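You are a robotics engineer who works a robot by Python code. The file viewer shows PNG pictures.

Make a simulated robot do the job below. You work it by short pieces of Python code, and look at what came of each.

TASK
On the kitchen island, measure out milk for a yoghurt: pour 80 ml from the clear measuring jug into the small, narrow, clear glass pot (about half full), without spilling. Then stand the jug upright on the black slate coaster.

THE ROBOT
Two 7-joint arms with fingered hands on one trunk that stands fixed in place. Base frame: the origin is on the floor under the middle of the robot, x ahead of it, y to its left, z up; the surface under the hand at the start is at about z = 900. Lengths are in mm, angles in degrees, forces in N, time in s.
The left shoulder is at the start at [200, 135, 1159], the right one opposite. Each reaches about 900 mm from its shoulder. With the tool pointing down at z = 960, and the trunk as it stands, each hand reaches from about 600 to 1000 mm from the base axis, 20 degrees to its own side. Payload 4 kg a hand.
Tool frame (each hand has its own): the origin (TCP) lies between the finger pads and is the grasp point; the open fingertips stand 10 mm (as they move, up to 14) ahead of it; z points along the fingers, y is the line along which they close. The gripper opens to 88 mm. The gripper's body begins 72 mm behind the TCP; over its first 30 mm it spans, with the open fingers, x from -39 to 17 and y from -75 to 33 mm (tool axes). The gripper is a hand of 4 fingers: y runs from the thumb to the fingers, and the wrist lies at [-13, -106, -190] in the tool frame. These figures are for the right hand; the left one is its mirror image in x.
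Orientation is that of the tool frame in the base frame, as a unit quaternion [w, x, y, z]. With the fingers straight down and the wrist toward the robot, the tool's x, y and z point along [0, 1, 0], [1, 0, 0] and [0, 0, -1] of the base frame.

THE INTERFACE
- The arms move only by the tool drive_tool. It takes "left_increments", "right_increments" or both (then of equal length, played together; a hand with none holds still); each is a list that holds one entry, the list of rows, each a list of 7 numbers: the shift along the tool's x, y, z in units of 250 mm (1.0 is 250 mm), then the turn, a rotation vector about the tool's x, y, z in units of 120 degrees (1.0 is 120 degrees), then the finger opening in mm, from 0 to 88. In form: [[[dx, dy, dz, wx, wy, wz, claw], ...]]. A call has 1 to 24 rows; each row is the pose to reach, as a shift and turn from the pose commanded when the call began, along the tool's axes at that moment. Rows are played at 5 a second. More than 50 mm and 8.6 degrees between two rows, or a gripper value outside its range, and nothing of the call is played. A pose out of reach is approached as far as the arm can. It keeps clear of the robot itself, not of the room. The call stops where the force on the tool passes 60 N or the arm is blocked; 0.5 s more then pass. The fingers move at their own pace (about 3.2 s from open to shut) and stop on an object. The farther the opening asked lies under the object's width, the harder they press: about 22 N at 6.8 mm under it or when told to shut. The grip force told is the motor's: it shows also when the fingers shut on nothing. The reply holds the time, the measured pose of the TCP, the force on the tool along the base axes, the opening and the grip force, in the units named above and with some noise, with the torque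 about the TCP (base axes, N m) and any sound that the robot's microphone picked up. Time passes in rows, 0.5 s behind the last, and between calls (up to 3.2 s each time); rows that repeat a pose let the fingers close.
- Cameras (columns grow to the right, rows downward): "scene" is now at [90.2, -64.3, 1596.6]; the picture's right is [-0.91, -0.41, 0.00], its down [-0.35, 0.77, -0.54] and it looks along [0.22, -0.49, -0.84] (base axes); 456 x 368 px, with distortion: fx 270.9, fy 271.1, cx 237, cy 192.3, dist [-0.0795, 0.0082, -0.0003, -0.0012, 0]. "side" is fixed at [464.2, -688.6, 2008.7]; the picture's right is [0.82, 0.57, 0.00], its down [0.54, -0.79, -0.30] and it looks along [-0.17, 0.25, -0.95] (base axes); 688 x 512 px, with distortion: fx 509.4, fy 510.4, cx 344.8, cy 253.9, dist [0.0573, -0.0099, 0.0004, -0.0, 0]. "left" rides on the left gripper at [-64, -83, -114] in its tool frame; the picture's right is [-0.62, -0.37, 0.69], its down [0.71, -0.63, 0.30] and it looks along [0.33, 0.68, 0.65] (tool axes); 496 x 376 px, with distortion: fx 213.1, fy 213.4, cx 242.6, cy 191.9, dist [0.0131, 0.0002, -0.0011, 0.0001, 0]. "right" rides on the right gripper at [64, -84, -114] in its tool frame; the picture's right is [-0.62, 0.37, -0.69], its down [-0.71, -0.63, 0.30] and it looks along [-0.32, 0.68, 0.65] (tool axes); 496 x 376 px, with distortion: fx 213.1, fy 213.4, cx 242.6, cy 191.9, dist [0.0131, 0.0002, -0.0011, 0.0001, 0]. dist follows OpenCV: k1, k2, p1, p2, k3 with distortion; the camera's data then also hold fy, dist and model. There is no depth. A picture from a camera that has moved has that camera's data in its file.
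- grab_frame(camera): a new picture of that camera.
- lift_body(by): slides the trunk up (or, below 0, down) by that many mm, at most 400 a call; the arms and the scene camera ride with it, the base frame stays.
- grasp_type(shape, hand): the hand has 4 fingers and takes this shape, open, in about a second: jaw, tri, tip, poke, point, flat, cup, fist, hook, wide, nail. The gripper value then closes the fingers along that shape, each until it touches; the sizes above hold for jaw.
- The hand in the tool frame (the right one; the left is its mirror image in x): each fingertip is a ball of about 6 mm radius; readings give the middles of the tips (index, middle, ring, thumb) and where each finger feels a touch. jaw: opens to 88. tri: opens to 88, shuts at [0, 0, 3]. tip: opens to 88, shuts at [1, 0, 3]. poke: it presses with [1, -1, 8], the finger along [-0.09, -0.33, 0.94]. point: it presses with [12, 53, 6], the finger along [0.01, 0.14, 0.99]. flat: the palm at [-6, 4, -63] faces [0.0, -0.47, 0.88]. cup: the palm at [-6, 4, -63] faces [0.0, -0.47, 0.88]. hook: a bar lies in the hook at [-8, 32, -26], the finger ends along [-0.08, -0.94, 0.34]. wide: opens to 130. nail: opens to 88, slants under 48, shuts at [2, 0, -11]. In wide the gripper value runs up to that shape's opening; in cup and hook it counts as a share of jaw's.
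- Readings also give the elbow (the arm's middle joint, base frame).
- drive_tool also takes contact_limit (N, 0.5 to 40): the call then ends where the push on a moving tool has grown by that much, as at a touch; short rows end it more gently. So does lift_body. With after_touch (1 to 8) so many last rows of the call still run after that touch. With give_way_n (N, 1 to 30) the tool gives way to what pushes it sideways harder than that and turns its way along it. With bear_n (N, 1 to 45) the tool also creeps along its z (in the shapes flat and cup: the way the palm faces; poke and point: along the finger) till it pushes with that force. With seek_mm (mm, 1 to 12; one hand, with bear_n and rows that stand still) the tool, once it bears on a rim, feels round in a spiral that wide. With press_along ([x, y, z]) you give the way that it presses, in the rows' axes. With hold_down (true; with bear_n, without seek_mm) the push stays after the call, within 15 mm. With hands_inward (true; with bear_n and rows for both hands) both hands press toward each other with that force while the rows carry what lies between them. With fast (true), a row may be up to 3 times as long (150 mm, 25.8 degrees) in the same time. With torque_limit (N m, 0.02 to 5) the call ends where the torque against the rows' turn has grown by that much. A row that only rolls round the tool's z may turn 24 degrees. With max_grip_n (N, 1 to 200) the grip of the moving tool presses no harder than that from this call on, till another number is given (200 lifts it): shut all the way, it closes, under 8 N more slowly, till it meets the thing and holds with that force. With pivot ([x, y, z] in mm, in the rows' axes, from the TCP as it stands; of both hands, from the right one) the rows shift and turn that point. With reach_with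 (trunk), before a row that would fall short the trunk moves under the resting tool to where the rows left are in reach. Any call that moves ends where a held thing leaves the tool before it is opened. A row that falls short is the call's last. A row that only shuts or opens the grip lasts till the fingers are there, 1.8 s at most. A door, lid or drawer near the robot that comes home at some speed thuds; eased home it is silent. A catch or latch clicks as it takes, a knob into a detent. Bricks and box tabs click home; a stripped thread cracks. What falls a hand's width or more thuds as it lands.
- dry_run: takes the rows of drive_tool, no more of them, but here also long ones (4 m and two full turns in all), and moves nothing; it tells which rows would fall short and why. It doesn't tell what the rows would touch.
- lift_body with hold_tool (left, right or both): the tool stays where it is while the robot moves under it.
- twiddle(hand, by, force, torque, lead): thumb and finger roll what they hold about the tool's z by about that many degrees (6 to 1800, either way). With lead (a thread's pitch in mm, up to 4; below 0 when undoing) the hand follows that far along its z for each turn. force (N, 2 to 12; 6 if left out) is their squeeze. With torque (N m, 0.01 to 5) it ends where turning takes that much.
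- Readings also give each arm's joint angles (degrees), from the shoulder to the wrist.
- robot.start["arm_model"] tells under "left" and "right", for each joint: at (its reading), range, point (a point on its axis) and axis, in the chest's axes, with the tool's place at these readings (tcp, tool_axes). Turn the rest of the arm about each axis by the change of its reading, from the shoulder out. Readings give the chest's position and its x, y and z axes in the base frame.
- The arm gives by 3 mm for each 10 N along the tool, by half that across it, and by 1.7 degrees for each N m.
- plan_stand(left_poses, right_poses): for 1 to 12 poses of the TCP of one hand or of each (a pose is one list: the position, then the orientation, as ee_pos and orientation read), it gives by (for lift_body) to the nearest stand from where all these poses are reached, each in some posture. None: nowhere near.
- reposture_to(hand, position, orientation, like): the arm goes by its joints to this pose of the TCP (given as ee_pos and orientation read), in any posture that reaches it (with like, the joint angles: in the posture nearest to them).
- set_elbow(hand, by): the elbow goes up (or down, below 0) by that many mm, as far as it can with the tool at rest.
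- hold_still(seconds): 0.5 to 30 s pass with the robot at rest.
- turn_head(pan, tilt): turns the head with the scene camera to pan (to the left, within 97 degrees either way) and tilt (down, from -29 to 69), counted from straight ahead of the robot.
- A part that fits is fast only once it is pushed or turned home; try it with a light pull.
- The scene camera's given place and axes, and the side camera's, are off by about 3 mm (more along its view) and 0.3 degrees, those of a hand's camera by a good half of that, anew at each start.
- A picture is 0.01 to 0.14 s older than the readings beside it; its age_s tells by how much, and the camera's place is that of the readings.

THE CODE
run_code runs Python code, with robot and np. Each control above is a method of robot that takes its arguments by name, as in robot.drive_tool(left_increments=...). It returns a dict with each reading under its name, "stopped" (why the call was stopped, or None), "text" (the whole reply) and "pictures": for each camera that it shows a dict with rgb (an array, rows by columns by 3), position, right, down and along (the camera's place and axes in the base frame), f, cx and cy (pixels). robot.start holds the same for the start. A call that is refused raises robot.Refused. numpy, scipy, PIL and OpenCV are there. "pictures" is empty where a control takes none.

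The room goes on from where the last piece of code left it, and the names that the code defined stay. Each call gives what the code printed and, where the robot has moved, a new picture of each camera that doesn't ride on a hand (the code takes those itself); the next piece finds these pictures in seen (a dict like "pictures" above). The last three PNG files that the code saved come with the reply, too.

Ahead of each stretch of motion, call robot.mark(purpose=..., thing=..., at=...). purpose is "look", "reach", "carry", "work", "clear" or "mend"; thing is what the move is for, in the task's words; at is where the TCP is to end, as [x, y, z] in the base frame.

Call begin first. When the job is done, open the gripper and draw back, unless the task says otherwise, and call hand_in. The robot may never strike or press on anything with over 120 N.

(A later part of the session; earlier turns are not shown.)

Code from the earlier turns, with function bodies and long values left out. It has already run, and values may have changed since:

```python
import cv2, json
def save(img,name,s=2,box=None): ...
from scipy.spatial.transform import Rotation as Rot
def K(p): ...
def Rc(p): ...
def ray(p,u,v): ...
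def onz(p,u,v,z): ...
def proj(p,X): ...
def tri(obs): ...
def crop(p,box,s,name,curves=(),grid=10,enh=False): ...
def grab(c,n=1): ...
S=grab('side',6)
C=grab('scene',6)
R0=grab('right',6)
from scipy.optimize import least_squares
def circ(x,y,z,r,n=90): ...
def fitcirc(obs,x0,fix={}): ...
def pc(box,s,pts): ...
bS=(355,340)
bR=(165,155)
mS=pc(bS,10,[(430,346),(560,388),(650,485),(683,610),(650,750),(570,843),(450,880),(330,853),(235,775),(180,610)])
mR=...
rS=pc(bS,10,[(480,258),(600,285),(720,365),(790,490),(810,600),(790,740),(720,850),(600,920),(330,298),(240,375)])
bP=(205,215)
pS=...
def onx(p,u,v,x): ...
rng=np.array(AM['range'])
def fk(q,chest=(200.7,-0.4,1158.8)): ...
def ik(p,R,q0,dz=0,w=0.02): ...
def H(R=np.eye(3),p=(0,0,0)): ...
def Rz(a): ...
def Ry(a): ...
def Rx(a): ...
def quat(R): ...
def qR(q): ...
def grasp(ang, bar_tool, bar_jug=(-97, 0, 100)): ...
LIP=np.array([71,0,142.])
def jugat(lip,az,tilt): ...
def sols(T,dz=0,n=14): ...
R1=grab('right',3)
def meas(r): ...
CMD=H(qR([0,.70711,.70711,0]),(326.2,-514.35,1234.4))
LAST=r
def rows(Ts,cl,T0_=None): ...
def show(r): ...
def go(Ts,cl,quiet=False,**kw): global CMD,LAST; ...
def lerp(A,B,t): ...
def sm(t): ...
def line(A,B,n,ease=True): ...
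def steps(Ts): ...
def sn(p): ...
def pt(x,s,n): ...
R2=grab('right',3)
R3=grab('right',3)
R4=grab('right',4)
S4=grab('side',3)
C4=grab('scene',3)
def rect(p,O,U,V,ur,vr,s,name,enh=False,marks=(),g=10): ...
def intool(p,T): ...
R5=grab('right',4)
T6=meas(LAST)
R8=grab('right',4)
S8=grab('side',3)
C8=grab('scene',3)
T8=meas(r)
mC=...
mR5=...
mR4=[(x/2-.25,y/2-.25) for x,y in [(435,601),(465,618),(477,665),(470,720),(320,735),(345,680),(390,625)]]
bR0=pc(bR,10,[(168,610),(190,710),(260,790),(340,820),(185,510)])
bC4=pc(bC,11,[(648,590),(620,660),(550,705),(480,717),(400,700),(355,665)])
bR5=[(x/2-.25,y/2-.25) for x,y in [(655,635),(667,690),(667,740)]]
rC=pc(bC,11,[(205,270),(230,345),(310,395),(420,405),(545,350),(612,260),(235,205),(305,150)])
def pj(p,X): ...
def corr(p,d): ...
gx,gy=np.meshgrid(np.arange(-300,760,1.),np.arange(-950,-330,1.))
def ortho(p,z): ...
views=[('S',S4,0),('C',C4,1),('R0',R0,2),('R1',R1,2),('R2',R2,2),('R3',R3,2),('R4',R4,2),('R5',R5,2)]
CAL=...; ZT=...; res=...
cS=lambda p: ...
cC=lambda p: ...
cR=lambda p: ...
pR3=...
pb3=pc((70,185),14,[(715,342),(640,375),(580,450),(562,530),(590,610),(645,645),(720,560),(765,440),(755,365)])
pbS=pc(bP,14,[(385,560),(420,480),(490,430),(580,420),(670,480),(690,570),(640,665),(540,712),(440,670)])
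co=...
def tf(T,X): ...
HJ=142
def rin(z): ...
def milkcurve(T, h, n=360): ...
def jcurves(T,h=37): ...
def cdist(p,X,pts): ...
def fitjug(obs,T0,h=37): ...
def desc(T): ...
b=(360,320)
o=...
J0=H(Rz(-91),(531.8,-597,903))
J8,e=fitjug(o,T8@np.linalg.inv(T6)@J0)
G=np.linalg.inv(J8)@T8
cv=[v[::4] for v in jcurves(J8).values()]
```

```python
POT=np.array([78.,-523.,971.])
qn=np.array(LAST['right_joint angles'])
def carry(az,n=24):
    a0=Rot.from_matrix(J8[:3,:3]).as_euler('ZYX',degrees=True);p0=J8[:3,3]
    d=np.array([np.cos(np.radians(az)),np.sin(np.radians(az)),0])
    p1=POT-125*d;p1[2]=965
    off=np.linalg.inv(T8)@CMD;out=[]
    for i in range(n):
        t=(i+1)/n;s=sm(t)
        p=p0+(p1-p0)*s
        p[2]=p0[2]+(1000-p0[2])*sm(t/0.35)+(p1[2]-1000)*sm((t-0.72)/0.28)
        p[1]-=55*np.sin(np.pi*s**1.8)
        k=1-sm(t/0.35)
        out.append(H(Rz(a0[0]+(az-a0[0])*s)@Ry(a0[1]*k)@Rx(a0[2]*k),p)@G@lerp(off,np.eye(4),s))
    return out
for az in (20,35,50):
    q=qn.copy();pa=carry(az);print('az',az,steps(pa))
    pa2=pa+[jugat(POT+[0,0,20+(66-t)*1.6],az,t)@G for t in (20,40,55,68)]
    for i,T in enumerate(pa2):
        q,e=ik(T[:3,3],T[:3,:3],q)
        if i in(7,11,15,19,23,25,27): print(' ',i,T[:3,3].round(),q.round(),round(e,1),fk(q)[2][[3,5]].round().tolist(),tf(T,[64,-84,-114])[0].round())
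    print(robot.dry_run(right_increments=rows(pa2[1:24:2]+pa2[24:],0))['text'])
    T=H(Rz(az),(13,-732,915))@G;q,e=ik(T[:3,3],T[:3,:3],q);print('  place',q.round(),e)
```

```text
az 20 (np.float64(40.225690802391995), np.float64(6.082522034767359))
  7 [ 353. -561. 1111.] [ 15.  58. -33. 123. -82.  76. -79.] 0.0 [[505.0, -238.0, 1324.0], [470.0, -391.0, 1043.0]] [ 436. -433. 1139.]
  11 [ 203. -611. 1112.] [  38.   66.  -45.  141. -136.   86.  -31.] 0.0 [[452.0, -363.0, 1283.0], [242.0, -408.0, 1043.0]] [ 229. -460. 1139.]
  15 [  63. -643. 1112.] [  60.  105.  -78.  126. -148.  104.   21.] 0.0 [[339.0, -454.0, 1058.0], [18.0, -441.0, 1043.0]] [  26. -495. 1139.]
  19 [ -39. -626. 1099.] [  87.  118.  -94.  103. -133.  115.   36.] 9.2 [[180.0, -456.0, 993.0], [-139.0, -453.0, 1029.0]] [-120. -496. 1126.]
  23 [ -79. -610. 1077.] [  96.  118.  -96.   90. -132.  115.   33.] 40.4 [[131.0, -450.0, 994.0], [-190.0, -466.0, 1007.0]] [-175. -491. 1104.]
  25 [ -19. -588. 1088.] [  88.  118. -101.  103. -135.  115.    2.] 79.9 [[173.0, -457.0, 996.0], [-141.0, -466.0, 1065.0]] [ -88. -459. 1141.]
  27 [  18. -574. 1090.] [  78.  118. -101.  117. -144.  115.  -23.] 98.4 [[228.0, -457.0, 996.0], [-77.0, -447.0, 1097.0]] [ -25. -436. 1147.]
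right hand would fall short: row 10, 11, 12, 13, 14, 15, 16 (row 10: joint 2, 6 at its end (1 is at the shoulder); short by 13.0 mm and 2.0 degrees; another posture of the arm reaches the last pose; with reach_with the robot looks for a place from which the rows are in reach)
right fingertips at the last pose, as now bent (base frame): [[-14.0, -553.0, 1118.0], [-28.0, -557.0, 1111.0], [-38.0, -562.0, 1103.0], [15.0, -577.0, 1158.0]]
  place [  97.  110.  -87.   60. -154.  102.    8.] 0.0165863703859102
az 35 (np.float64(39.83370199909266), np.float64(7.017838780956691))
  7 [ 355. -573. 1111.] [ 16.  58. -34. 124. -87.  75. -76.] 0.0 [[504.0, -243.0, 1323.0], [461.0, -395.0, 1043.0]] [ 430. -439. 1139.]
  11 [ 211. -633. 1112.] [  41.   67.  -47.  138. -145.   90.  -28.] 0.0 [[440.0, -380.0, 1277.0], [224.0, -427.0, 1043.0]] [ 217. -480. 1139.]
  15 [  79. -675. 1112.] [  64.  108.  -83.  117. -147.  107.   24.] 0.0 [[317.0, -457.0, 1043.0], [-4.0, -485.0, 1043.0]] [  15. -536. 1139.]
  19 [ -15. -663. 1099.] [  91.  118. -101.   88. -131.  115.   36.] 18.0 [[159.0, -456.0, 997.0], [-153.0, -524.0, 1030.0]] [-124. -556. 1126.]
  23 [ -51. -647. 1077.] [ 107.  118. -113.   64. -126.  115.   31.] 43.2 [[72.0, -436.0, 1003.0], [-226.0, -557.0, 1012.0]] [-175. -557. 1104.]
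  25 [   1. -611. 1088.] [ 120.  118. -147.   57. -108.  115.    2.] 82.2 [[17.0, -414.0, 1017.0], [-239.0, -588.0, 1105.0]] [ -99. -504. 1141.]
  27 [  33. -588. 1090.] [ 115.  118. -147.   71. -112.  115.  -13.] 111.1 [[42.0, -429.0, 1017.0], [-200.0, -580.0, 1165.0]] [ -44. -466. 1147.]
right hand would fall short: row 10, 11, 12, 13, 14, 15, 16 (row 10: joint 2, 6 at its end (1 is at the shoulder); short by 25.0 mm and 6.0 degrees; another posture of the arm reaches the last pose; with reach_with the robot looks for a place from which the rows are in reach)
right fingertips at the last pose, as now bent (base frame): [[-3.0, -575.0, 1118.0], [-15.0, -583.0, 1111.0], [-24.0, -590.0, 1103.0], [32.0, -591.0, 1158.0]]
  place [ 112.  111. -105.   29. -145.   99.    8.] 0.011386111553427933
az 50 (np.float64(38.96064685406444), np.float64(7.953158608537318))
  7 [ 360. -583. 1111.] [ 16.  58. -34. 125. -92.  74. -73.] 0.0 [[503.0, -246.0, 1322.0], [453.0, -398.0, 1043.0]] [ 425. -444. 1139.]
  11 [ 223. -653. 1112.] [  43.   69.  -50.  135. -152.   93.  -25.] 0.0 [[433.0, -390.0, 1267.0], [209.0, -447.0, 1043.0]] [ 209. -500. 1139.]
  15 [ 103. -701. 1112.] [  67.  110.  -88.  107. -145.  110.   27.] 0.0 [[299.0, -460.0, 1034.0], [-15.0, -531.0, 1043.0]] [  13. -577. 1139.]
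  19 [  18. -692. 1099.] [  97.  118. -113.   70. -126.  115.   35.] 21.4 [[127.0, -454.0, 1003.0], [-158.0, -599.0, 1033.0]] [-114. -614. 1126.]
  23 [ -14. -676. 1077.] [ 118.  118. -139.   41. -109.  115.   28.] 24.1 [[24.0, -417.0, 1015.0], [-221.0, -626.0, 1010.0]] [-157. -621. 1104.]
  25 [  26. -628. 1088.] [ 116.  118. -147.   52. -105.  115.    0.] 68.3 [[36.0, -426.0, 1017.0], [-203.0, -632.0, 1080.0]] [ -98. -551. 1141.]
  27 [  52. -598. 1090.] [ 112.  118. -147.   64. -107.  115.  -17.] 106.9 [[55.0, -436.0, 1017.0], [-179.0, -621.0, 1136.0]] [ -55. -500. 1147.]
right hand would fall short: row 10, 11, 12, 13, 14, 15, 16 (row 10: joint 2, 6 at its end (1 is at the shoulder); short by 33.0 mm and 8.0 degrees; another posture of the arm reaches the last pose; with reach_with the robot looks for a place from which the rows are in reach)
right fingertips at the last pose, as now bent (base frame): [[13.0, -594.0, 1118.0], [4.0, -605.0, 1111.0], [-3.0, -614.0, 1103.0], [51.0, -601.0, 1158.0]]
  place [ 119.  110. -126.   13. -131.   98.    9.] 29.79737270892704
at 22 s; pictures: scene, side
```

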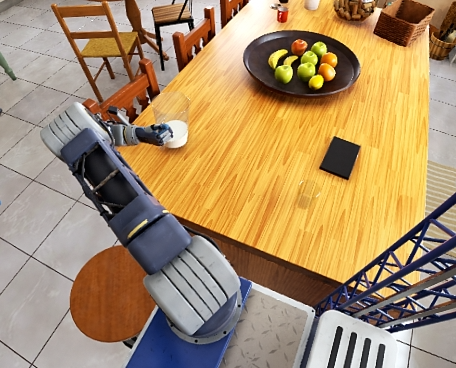

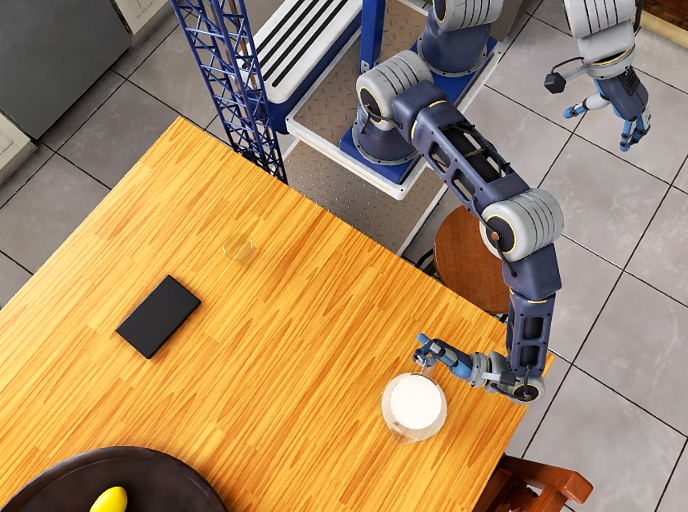

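```python
def marg(q): return np.minimum(q-rng[:,0],rng[:,1]-q).min()
def carry2(az,n=12):
    a0=Rot.from_matrix(J8[:3,:3]).as_euler('ZYX',degrees=True);p0=J8[:3,3]
    d=np.array([np.cos(np.radians(az)),np.sin(np.radians(az)),0])
    p1=POT-85*d;p1[2]=990;out=[]
    for i in range(n):
        t=(i+1)/n;s=sm(t);p=p0+(p1-p0)*s;p[2]=p0[2]+(p1[2]-p0[2])*sm(t/0.4);k=1-sm(t/0.35)
        out.append(H(Rz(a0[0]+(az-a0[0])*s)@Ry(a0[1]*k)@Rx(a0[2]*k),p)@G)
    return out
for az in (-150,-135,-120,-105,-90,-70,-45):
    pa=carry2(az)+[jugat(POT+[0,0,20+max(0,60-t)*2.3],az,t)@G for t in (10,20,30,40,50,60,70)]
    for dz in (0,150):
        q=qn.copy();L=[]
        for i,T in enumerate(pa):
            q,e=ik(T[:3,3],T[:3,:3],q,dz);L.append((e,marg(q)))
            if i in (11,18): print(az,dz,i,q.round(),round(e,1),fk(q,(200.7,0,1158.8+dz))[2][[3,5]].round().tolist())
    print('   ',robot.dry_run(right_increments=rows(pa,0))['text'].split('\n')[0])
```

```text
-150 0 11 [  31.   80.  -58.  105.  -10.  102. -131.] 0.0 [[490.0, -346.0, 1206.0], [336.0, -569.0, 1033.0]]
-150 0 18 [  69.   45.  -11.  107.  -33.  105. -162.] 0.0 [[291.0, -399.0, 1390.0], [298.0, -591.0, 1132.0]]
-150 150 11 [  35.   98.  -51.   90.    4.  103. -125.] 0.0 [[473.0, -361.0, 1237.0], [336.0, -569.0, 1033.0]]
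-150 150 18 [  65.   67.  -17.   99.  -25.   91. -161.] 0.0 [[337.0, -451.0, 1419.0], [298.0, -591.0, 1132.0]]
    every row is in reach
-135 0 11 [  32.   67.  -45.  119.  -23.   89. -111.] 0.0 [[477.0, -338.0, 1274.0], [339.0, -501.0, 1033.0]]
-135 0 18 [  63.   40.  -14.  119.  -43.   94. -162.] 0.0 [[308.0, -371.0, 1411.0], [308.0, -531.0, 1132.0]]
-135 150 11 [  35.   90.  -39.  104.   -9.   86. -109.] 0.0 [[484.0, -358.0, 1282.0], [339.0, -501.0, 1033.0]]
-135 150 18 [  56.   66.  -23.  111.  -32.   77. -160.] 0.0 [[381.0, -425.0, 1427.0], [308.0, -531.0, 1132.0]]
    every row is in reach
-120 0 11 [ 31.  63. -39. 132. -35.  77. -96.] 0.0 [[472.0, -328.0, 1298.0], [324.0, -434.0, 1033.0]]
-120 0 18 [  51.   38.  -26.  131.  -53.   80. -160.] 0.0 [[343.0, -338.0, 1422.0], [303.0, -471.0, 1132.0]]
-120 150 11 [ 32.  88. -33. 116. -20.  71. -97.] 0.0 [[496.0, -343.0, 1290.0], [324.0, -434.0, 1033.0]]
-120 150 18 [  50.   65.  -25.  122.  -45.   64. -152.] 0.0 [[407.0, -407.0, 1429.0], [303.0, -471.0, 1132.0]]
    every row is in reach
-105 0 11 [ 31.  64. -38. 144. -52.  64. -78.] 0.0 [[477.0, -326.0, 1293.0], [293.0, -373.0, 1033.0]]
-105 0 18 [  41.   38.  -36.  142.  -68.   66. -153.] 0.0 [[370.0, -314.0, 1424.0], [282.0, -415.0, 1132.0]]
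-105 150 11 [ 28.  92. -32. 126. -32.  56. -82.] 0.0 [[509.0, -318.0, 1265.0], [293.0, -373.0, 1033.0]]
-105 150 18 [  43.   69.  -30.  133.  -61.   51. -139.] 0.0 [[442.0, -384.0, 1409.0], [282.0, -415.0, 1132.0]]
    right hand would fall short: row 15, 16, 17 (row 15: joint 4 at its end (1 is at the shoulder); short by 2.0 mm and 6.0 degrees; another posture of the arm reaches the last pose; with reach_with the robot looks for a place from which the rows are in reach)
-90 0 11 [ 18.  88. -52. 147. -54.  36. -74.] 26.0 [[534.0, -274.0, 1148.0], [252.0, -353.0, 1014.0]]
-90 0 18 [  16.   75.  -75.  147.  -65.   17. -161.] 21.4 [[527.0, -265.0, 1245.0], [255.0, -394.0, 1129.0]]
-90 150 11 [ 20. 102. -33. 134. -45.  40. -64.] 0.0 [[516.0, -274.0, 1202.0], [247.0, -323.0, 1033.0]]
-90 150 18 [  27.   85.  -44.  142.  -83.   28. -115.] 0.0 [[509.0, -323.0, 1314.0], [247.0, -366.0, 1132.0]]
    right hand would fall short: row 9, 10, 11, 12, 13, 14, 15, 16, 17, 18, 19 (row 9: joint 4 at its end (1 is at the shoulder); short by 8.0 mm and 0.0 degrees; the last pose is in reach with the trunk moved by 150.0 mm; with reach_with the robot looks for a place from which the rows are in reach)
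-70 0 11 [ 29. 107. -50. 147. -95.  39. -17.] 54.7 [[482.0, -322.0, 1031.0], [164.0, -328.0, 978.0]]
-70 0 18 [  24.   84.  -78.  147. -154.   18.  -74.] 65.9 [[513.0, -314.0, 1191.0], [210.0, -399.0, 1123.0]]
-70 150 11 [ 41. 106. -28. 139. -90.  62. -14.] 0.0 [[441.0, -369.0, 1176.0], [168.0, -277.0, 1033.0]]
-70 150 18 [  29.  100.  -46.  147. -128.   41.  -65.] 9.4 [[492.0, -330.0, 1221.0], [185.0, -325.0, 1123.0]]
    right hand would fall short: row 8, 9, 10, 11, 12, 13, 14, 15, 16, 17, 18, 19 (row 8: joint 4 at its end (1 is at the shoulder); short by 40.0 mm and 0.0 degrees; the last pose is in reach with the trunk moved by -250.0 mm; with reach_with the robot looks for a place from which the rows are in reach)
-45 0 11 [  69.  106.  -58.  147. -128.  100.   18.] 29.0 [[292.0, -464.0, 1040.0], [34.0, -276.0, 1005.0]]
-45 0 18 [  66.  118.  -91.  147. -164.   99.  -25.] 68.2 [[293.0, -441.0, 991.0], [18.0, -324.0, 1109.0]]
-45 150 11 [  73.  109.  -37.  134. -118.  105.    2.] 0.0 [[277.0, -457.0, 1162.0], [56.0, -262.0, 1033.0]]
-45 150 18 [  57.  104.  -49.  147. -144.   92.  -58.] 3.6 [[365.0, -437.0, 1197.0], [85.0, -294.0, 1128.0]]
    right hand would fall short: row 7, 8, 9, 10, 11, 12, 13, 14, 15, 16, 17, 18, 19 (row 7: joint 4 at its end (1 is at the shoulder); short by 37.0 mm and 2.0 degrees; the last pose is in reach with the trunk moved by -250.0 mm; with reach_with the robot looks for a place from which the rows are in reach)
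at 22 s; pictures: scene, side
```

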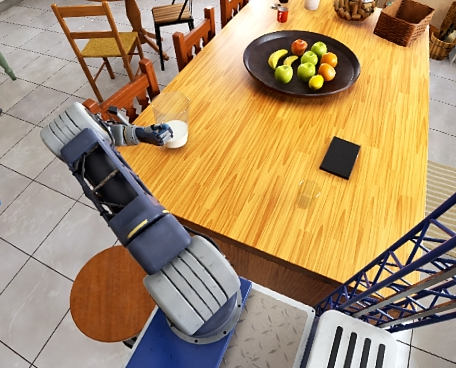

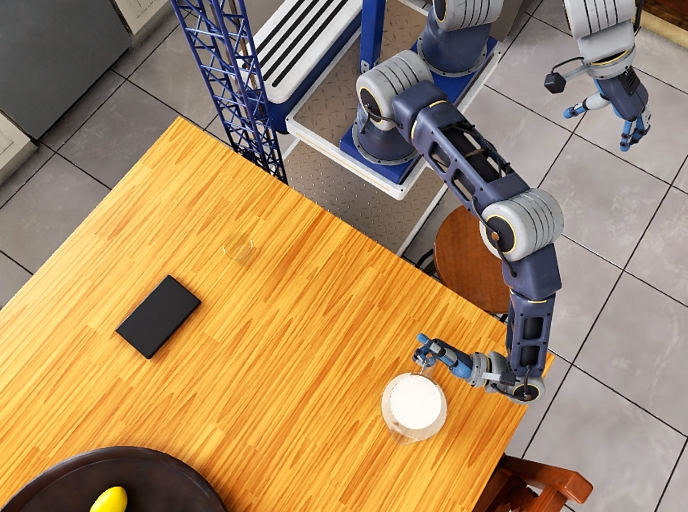

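```python
# volume that stays in the jug at a tilt, for a weir at the lip
xs=np.arange(-60,72,.5)+.25;zs=np.arange(4.5,HJ,.5)+.25
XX,ZZ=np.meshgrid(xs,zs);WW=2*np.sqrt(np.maximum(0,rin(ZZ)**2-XX**2))*.25/1000
def vkeep(t,w=(69.5,142)):
    t=np.radians(t);h=ZZ*np.cos(t)-XX*np.sin(t);return WW[h<w[1]*np.cos(t)-w[0]*np.sin(t)].sum()
print('V0',WW[ZZ<37].sum())
for t in range(48,72,2): print(t,round(vkeep(t)),round(vkeep(t,(56.3,142))),round(vkeep(t,(54.7,112))))
AZ=-145;DA=np.array([np.cos(np.radians(AZ)),np.sin(np.radians(AZ)),0]);LA=np.array([-DA[1],DA[0],0])
JP=jugat(POT-22*DA+[0,0,62],AZ,40)
a0=Rot.from_matrix(J8[:3,:3]).as_euler('ZYX',degrees=True);cc=np.array([0,0,70.]);c0=tf(J8,cc)[0];c1=tf(JP,cc)[0]
body=np.vstack([circ(0,0,z,rin(z)+2,36) for z in np.linspace(0,HJ,15)]+[LIP])
def clear(J):
    X=tf(J,body);rr=np.maximum(0,np.hypot(*(X[:,:2]-POT[:2]).T)-31);return round(X[:,2].min()-903,1),round(np.hypot(rr,np.maximum(0,X[:,2]-POT[2])).min(),1)
off=np.linalg.inv(T8)@CMD;path=[]
for i in range(24):
    t=(i+1)/24;s=sm(t);c=c0+(c1-c0)*s;c[2]=c0[2]+(1035-c0[2])*sm(t/.3)+(c1[2]-1035)*sm((t-.5)/.5)
    R=Rz(a0[0]+(AZ-a0[0])*sm((t-.1)/.9))@Ry(a0[1]*(1-.6*sm(t/.3))*(1-sm((t-.5)/.5))+40*sm((t-.5)/.5))@Rx(a0[2]*(1-sm(t/.4)))
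    J=H(R,c-R@cc);path.append(J@G@lerp(off,np.eye(4),s))
    if i%3==2: print(i,clear(J),tf(path[-1],[-13,-106,-190])[0])
print(steps(path));print(robot.dry_run(right_increments=rows(path,0))['text'])
```

```text
V0 252.33616391277747
48 498 625 384
50 452 588 352
52 405 547 321
54 359 504 292
56 315 460 263
58 273 416 237
60 234 374 211
62 196 333 186
64 162 293 163
66 130 255 142
68 101 220 121
70 76 186 102
2 (np.float64(25.8), np.float64(381.9)) [ 683.11 -431.95 1010.93]
5 (np.float64(54.3), np.float64(339.6)) [ 651.21 -428.6  1020.22]
8 (np.float64(58.4), np.float64(277.2)) [ 611.16 -435.57 1016.65]
11 (np.float64(58.4), np.float64(208.4)) [ 561.64 -453.1  1016.39]
14 (np.float64(52.6), np.float64(144.2)) [ 503.13 -476.08 1025.92]
17 (np.float64(42.3), np.float64(93.9)) [ 441.06 -500.8  1047.14]
20 (np.float64(35.9), np.float64(60.3)) [ 386.32 -521.79 1067.63]
23 (np.float64(34.3), np.float64(48.5)) [ 362.04 -530.42 1076.4 ]
(np.float64(21.621978857201793), np.float64(5.968008514808188))
every row is in reach
right fingertips at the last pose, as now bent (base frame): [[216.0, -427.0, 1103.0], [224.0, -422.0, 1090.0], [229.0, -418.0, 1077.0], [199.0, -399.0, 1147.0]]
at 22 s; pictures: scene, side
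```

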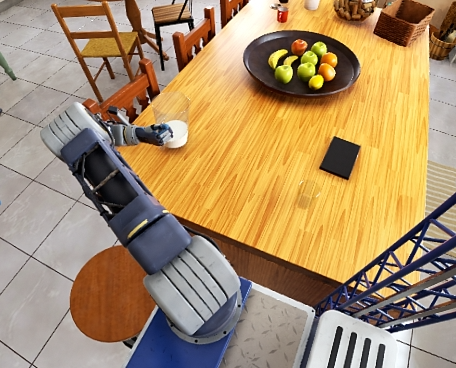

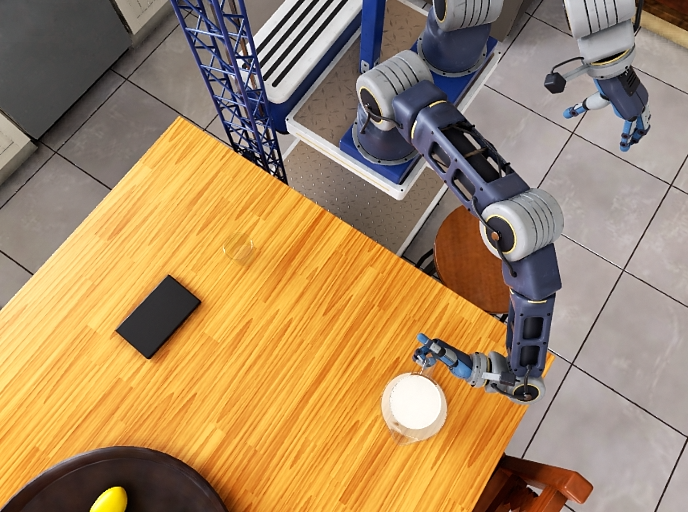

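```python
robot.mark(purpose="carry",thing="clear measuring jug",at=path[-1][:3,3].round().tolist())
r=go(path,0)
print([sn(p) for p in r['right_fingertips']])
def look(n=4):
    global Rn,Sn,Cn,Tn,Jn
    Rn=cR(grab('right',n));Sn=cS(grab('side',n));Cn=cC(grab('scene',n));Tn=meas(LAST);Jn=Tn@np.linalg.inv(G);print(desc(Jn))
def ov(J): 
    c=jcurves(J);return [c['rim'][::6],circ(*POT,30.7,40),c['base'][::6],c['lip']]
look()
R9,S9,C9,T9=Rn,Sn,Cn,Tn
crop(Sn,(210,180,350,290),8,'a.png',ov(Jn));crop(Cn,(225,150,335,250),10,'b.png',ov(Jn));crop(Rn,(40,150,420,376),3,'c.png',ov(Jn),grid=20)
```

```text
err [-0.49  1.19  1.65] [ 0.16  0.23 -0.25]
t: 26.7
right_ee_pos: [172.6, -421.3, 1090.4]
right_orientation: [-0.63, -0.102, 0.759, 0.128]
right_ft_force: [-0.9, -0.1, -3.4]
right_ft_torque: [0.13, 0.11, 0.0]
right_finger_gap: 0.0
right_finger_force: 21.8
right_shape: hook
right_fingertips: [[6.2, -2.9, -46.7], [-8.3, -3.3, -52.9], [-22.9, -1.8, -57.1], [42.6, 40.4, -34.7]]
right_touch: [[7.1, -0.4, -48.8], [-8.6, 0.3, -54.4], [-24.5, 14.5, -55.5], [22.3, -1.0, -55.0]]
right_joint angles: [48.9, 51.4, -23.8, 114.3, -25.9, 100.3, -135.1]
right_elbow: [386.6, -374.2, 1355.1]
right joints allow a turn about the tool's z of: [130.0, -60.0]
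chest position: [201.8, -0.2, 1158.1]
[array([ 6.2 ,  1.57, 17.64]), array([-8.3 , -1.7 , 12.35]), array([-22.9 ,  -2.35,   7.94]), array([42.6 , 45.44,  7.88])]
base [ 214.36 -425.48  971.33] az,tilt,roll [-145.47   39.91   -0.35] lip [  94.93 -508.7  1034.71]
at 27 s; pictures: scene, side, a.png, b.png, c.png
```

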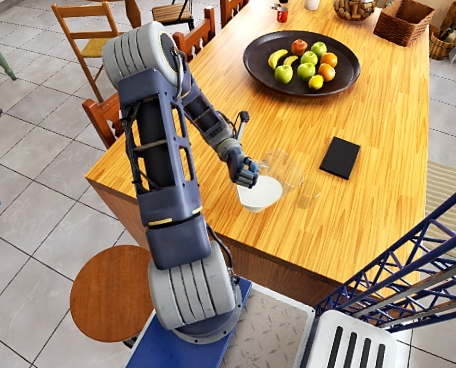

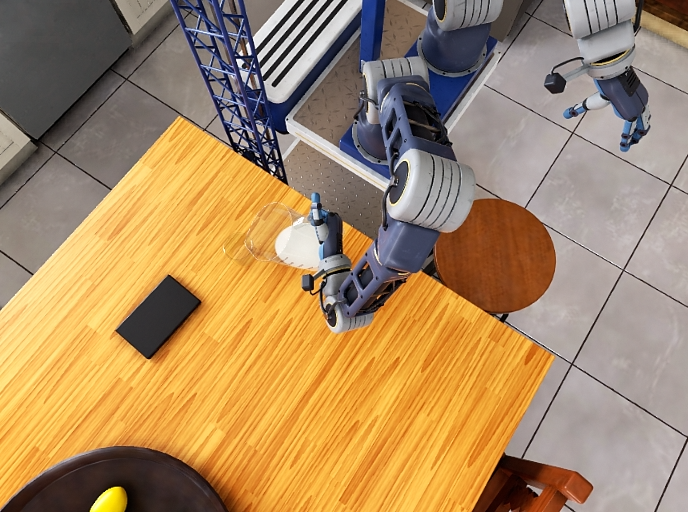

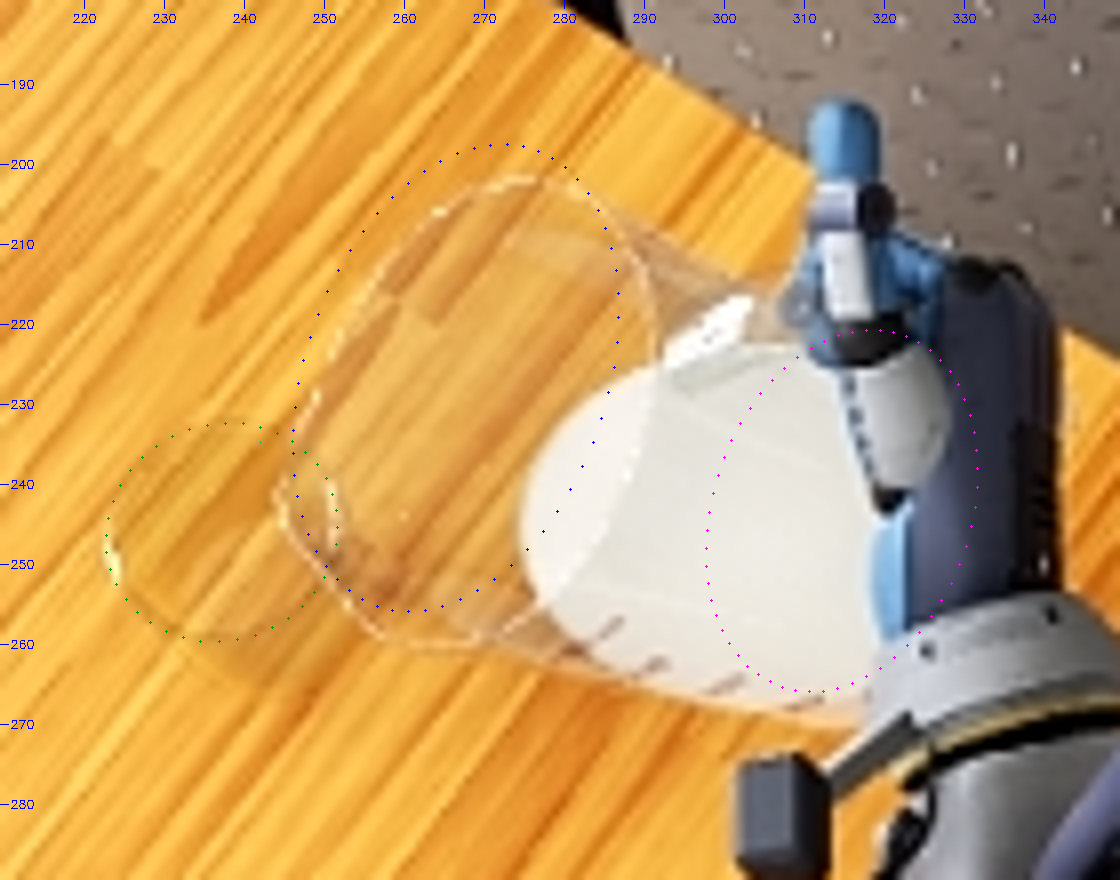

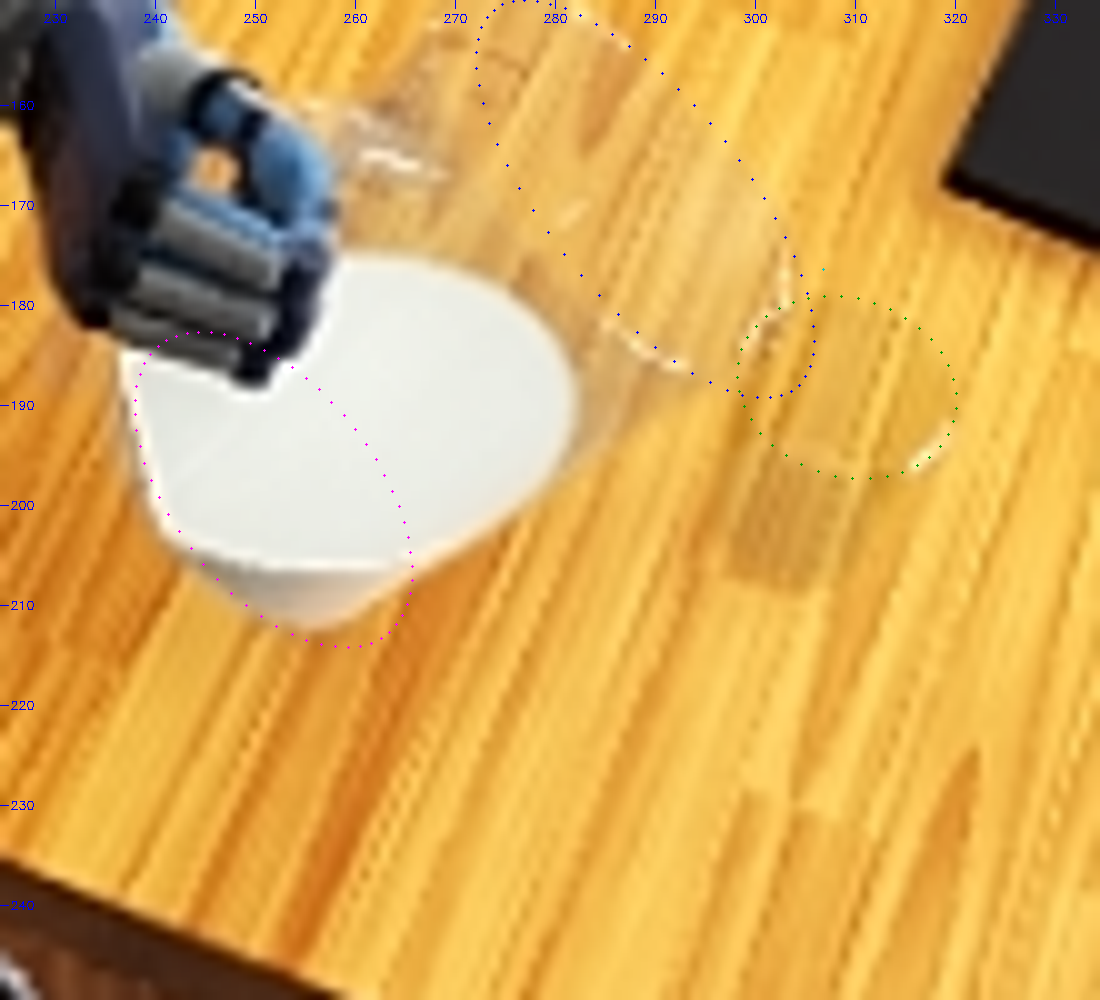

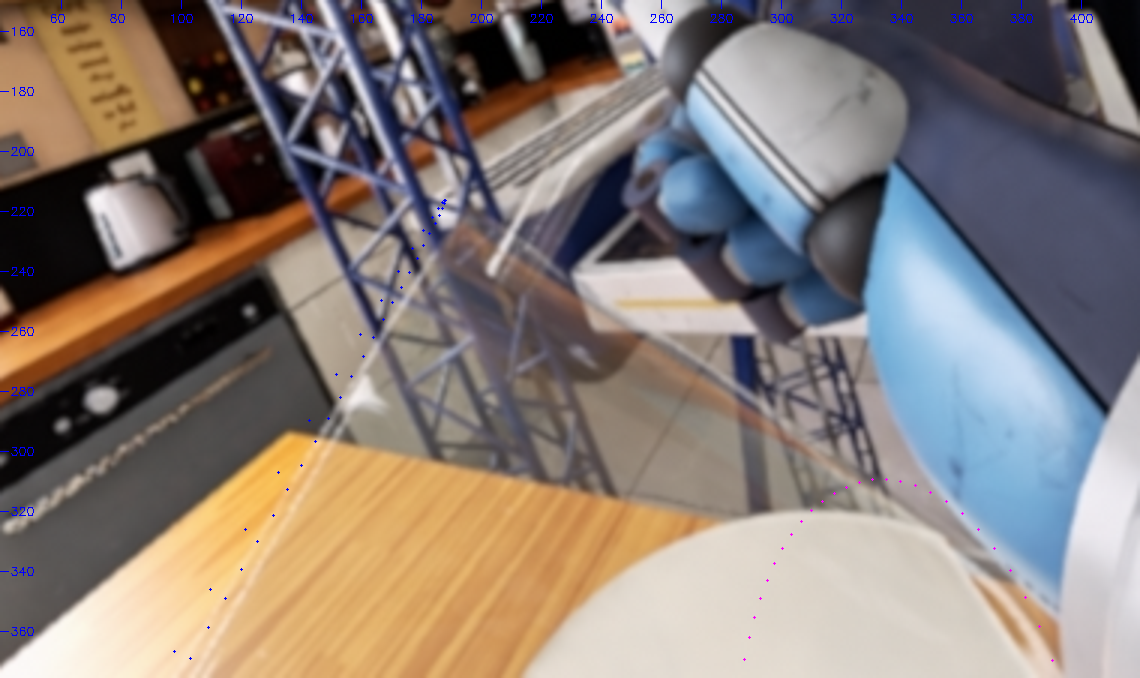

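```python
from scipy.spatial import ConvexHull
_t=np.linspace(0,2*np.pi,72,endpoint=False)
def volume(T,h):
    u=T[2,:3];m=np.hypot(u[0],u[1])+1e-9;z=np.arange(4.5,HJ,.5)+.25;r=rin(z)
    a=np.clip(u[2]*(h-z)/m/r,-1,1);return (r*r*(np.pi/2+np.arcsin(a)+a*np.sqrt(1-a*a))).sum()*.5/1000
from scipy.optimize import brentq
def milkcurveV(T,V,n=360):
    h=brentq(lambda h:volume(T,h)-V,-300,200)
    t=np.linspace(0,2*np.pi,n,endpoint=False);u=T[2,:3];a=u[0]*np.cos(t)+u[1]*np.sin(t)
    k=(56.3-48.8)/(HJ-4);r0=rin(0);z=(u[2]*h-a*r0)/(u[2]+a*k)
    X=np.c_[rin(z)*np.cos(t),rin(z)*np.sin(t),z]
    bad=z<4.5
    if bad.any():
        i0=np.where(bad&~np.roll(bad,1))[0][0];X=np.roll(X,-i0,0);nb=bad.sum()
        X[:nb]=np.linspace(X[-1],X[nb],nb+2)[1:-1]
    return tf(T,X)
def jcurves(T,V=252):
    return dict(rim=tf(T,circ(0,0,HJ,57.6,360)),milk=milkcurveV(T,V),base=tf(T,circ(0,0,5,49.5,360)),lip=tf(T,LIP))
def fitjug(obs,T0,V=252,fitV=False):
    c=np.array([0,0,70.])
    def mk(v): return T0@H(p=c+v[:3])@H(Rot.from_rotvec(np.radians(v[3:6])).as_matrix())@H(p=-c)
    def f(v):
        cv=jcurves(mk(v),V+v[6]);return np.concatenate([w*cdist(p,cv[k],pts) for p,k,pts,w in obs]+[v[:6]*0.01,v[6:]*(0.001 if fitV else 10)])
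    def jac(v):
        return np.array([(f(v+d)-f(v-d))/0.4 for d in np.eye(7)*0.2]).T
    s=least_squares(f,np.zeros(7),jac=jac);return mk(s.x),s.fun,V+s.x[6]
b=(210,180);c=(225,150);h_=(40,150)
o=[(S9,'rim',pc(b,8,[(520,180),(440,212),(375,285),(595,205),(640,275),(657,370),(630,480),(580,570),(520,625),(440,648),(375,632)]),1),
   (S9,'lip',pc(b,8,[(275,490)]),1),
   (S9,'milk',pc(b,8,[(520,520),(540,450),(600,390),(700,352),(770,345),(545,605),(620,665),(720,697)]),1),
   (C9,'milk',pc(c,10,[(380,255),(470,272),(545,320),(577,400),(555,475),(480,535),(330,570),(230,560)]),1),
   (C9,'base',pc(c,10,[(230,595),(300,626)]),1),
   (C9,'rim',pc(c,10,[(610,325),(640,350),(675,367)]),.7)]
oh=[(R9,'rim',pc(h_,3,[(205,665),(270,535),(330,430),(400,310)]),.3),(R9,'milk',pc(h_,3,[(528,672),(600,590),(700,532),(810,512),(910,524),(985,600),(1030,670)]),.3)]
J9,e,V=fitjug(o,Jn);print(desc(J9),V,e)
Jb,e,V=fitjug(o,Jn,fitV=True);print(desc(Jb),V)
Jb,e,V=fitjug(o+oh,Jn,fitV=True);print(desc(Jb),V,e)
cv=[v[::6] for v in jcurves(J9).values()]
crop(Sn,(210,180,350,290),8,'a.png',cv);crop(Cn,(225,135,335,235),10,'b.png',cv);crop(Rn,(40,150,420,376),3,'c.png',cv,grid=20)
```

```text
base [ 221.88 -431.02  966.34] az,tilt,roll [-141.47   37.63    1.97] lip [ 107.07 -516.2  1035.39] 251.9993971570373 [ 0.6   0.55  0.14  0.07 -0.34  0.23 -0.09  0.18  0.32  0.16  0.82 -0.63  0.   -0.22  0.04 -0.17 -0.77 -0.87 -0.37 -1.   -0.81 -0.25  0.06  0.19
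 -0.05  0.15 -0.19 -0.44 -0.05  0.13  0.01 -0.01  0.33  0.36 -0.02  0.09 -0.06 -0.   -0.02  0.03 -0.01]
base [ 221.51 -431.25  966.54] az,tilt,roll [-141.35   37.48    2.  ] lip [ 106.98 -516.5  1035.96] 245.68041572927947
base [ 220.39 -431.44  966.1 ] az,tilt,roll [-141.54   37.15    1.59] lip [ 106.49 -516.86 1036.35] 246.8921971337776 [ 0.57  0.26 -0.31  0.26 -0.16  0.33 -0.06  0.18  0.3   0.07  0.6  -0.1   0.05 -0.34 -0.05 -0.26 -0.83 -0.89 -0.51 -1.09 -0.78 -0.11  0.13  0.2
 -0.14 -0.03 -0.41 -0.59 -0.07  0.39  0.1   0.24  0.6   0.64 -0.53  0.34  0.53  0.85  0.83  0.56  0.06 -0.51 -0.58 -0.4  -0.84 -0.01  0.09 -0.05
 -0.01 -0.03  0.03 -0.01]
at 27 s; pictures: a.png, b.png, c.png
```

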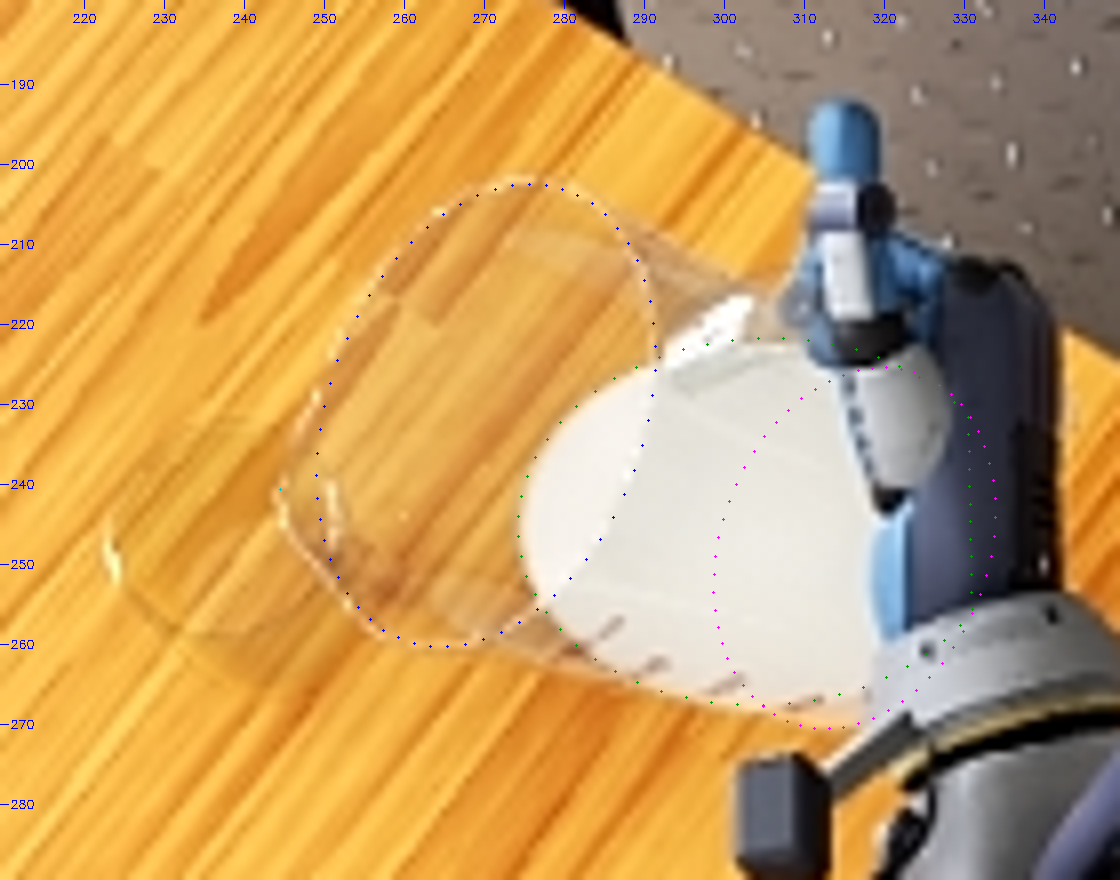

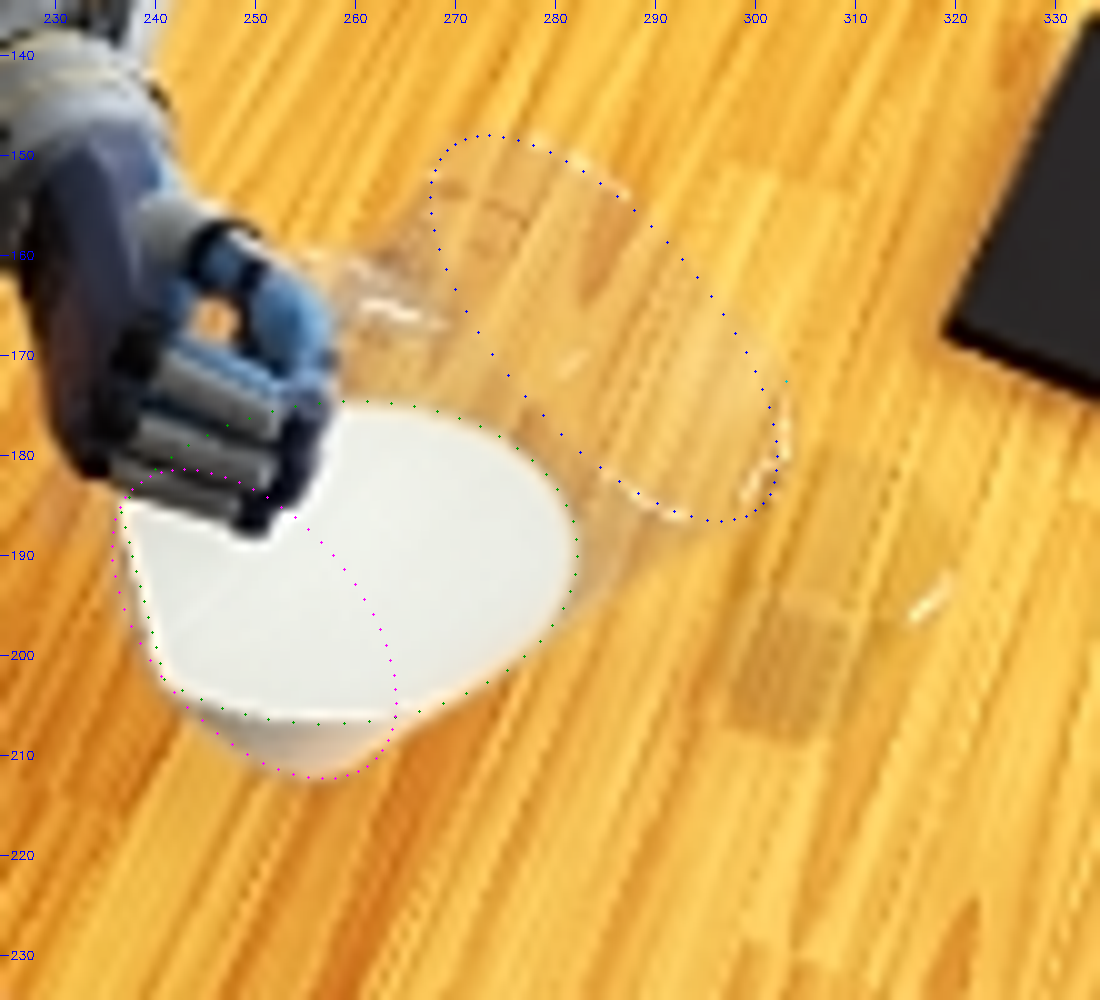

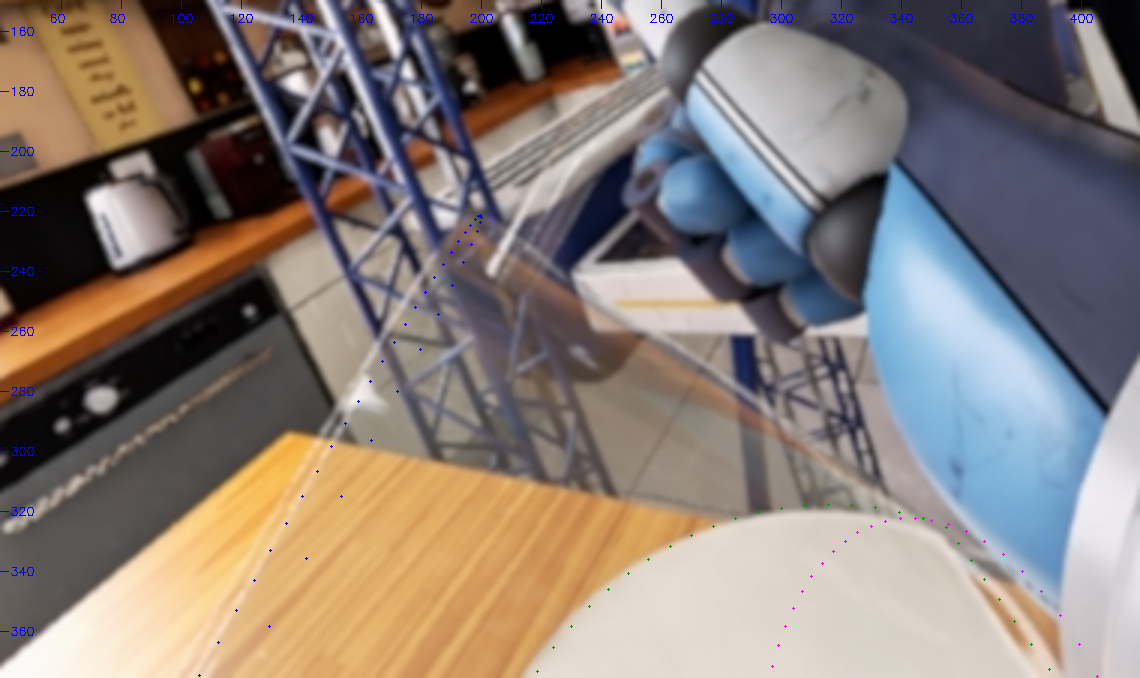

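```python
G=np.linalg.inv(Jb)@T9
def pourpath(lip,az,tilt,n,ease=True,roll=0):
    Jc=CMD@np.linalg.inv(G);A=Jc@H(p=LIP);B=H(Rz(az)@Ry(tilt)@Rx(roll),lip)
    return [T@H(p=-LIP)@G for T in line(A,B,n,ease)]
AZ=-141;DA=np.array([np.cos(np.radians(AZ)),np.sin(np.radians(AZ)),0]);LA=np.array([-DA[1],DA[0],0])
path=pourpath(POT-11*DA+[0,0,22],AZ,53,10)
print([clear(T@np.linalg.inv(G)) for T in path])
print(robot.dry_run(right_increments=rows(path+[jugat(POT-11*DA+[0,0,14],AZ,t)@G for t in (58,62,66,70,74)],0))['text'])
robot.mark(purpose="work",thing="pour milk from the jug into the glass pot",at=path[-1][:3,3].round().tolist())
r=go(path,0)
print([sn(p) for p in r['right_fingertips']])
Ra=grab('right',2);Sa=grab('side',2)
r=LAST=robot.hold_still(seconds=4);show(r)
print([sn(p) for p in r['right_fingertips']])
look();R10,S10,C10,T10=Rn,Sn,Cn,Tn
def ov(J,V=248): 
    c=jcurves(J,V);return [c['rim'][::6],circ(*POT,30.7,40),c['base'][::6],c['lip'],c['milk'][::6]]
crop(Sn,(210,180,350,290),8,'a.png',ov(Jn));crop(Cn,(225,135,335,235),10,'b.png',ov(Jn));crop(Rn,(40,150,420,376),3,'c.png',ov(Jn),grid=20)
```

```text
[(np.float64(30.7), np.float64(50.4)), (np.float64(29.7), np.float64(48.5)), (np.float64(28.3), np.float64(45.5)), (np.float64(26.7), np.float64(41.3)), (np.float64(25.1), np.float64(36.9)), (np.float64(23.7), np.float64(32.0)), (np.float64(22.5), np.float64(27.3)), (np.float64(21.6), np.float64(23.4)), (np.float64(21.0), np.float64(20.9)), (np.float64(20.8), np.float64(19.9))]
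every row is in reach
right fingertips at the last pose, as now bent (base frame): [[142.0, -468.0, 1124.0], [155.0, -460.0, 1120.0], [165.0, -451.0, 1114.0], [101.0, -458.0, 1164.0]]
err [-1.1   1.21  0.57] [-0.1   0.31  0.1 ]
t: 28.9
right_ee_pos: [134.9, -430.6, 1076.5]
right_orientation: [-0.542, -0.184, 0.801, 0.178]
right_ft_force: [-0.5, -0.7, -4.6]
right_ft_torque: [0.08, 0.12, -0.03]
right_finger_gap: 0.0
right_finger_force: 22.4
right_shape: hook
right_fingertips: [[6.2, -2.9, -46.7], [-8.3, -3.3, -52.9], [-22.9, -1.8, -57.1], [42.6, 40.4, -34.7]]
right_touch: [[7.4, -0.7, -48.4], [-8.2, 0.3, -54.0], [-23.6, 14.7, -54.7], [22.2, -0.4, -55.1]]
right_joint angles: [55.5, 49.2, -20.8, 116.2, -32.1, 96.1, -148.5]
right_elbow: [355.2, -386.0, 1367.9]
right joints allow a turn about the tool's z of: [150.0, -50.0]
chest position: [201.7, -0.2, 1158.1]
[array([ 6.2 ,  1.57, 17.64]), array([-8.3 , -1.7 , 12.35]), array([-22.9 ,  -2.35,   7.94]), array([42.6 , 45.44,  7.88])]
t: 33.1
right_ee_pos: [134.4, -430.7, 1076.2]
right_orientation: [-0.54, -0.186, 0.801, 0.18]
right_ft_force: [-1.7, -0.8, -4.1]
right_mean force: [0.01, 0.03, -4.17]
right_ft_torque: [-0.05, 0.3, -0.08]
right_finger_gap: 0.0
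right_finger_force: 21.9
right_shape: hook
right_fingertips: [[6.5, -2.6, -49.4], [-8.7, -2.8, -52.7], [-22.9, -4.6, -58.6], [42.6, 40.4, -34.7]]
right_touch: [[6.7, -1.3, -50.7], [-7.9, 0.5, -54.9], [-22.5, -1.3, -61.0], [21.3, 1.0, -54.8]]
right_joint angles: [55.6, 49.2, -20.7, 116.2, -32.2, 96.1, -148.9]
right_elbow: [358.7, -386.7, 1367.3]
chest position: [201.7, -0.2, 1158.1]
[array([ 6.5 ,  0.56, 15.11]), array([-8.7 , -1.16, 12.29]), array([-22.9 ,  -5.53,   7.93]), array([42.6 , 45.44,  7.88])]
base [ 206.01 -416.07  964.42] az,tilt,roll [-141.25   53.06   -0.46] lip [  84.94 -514.71  993.01]
at 34 s; pictures: scene, side, a.png, b.png, c.png
```

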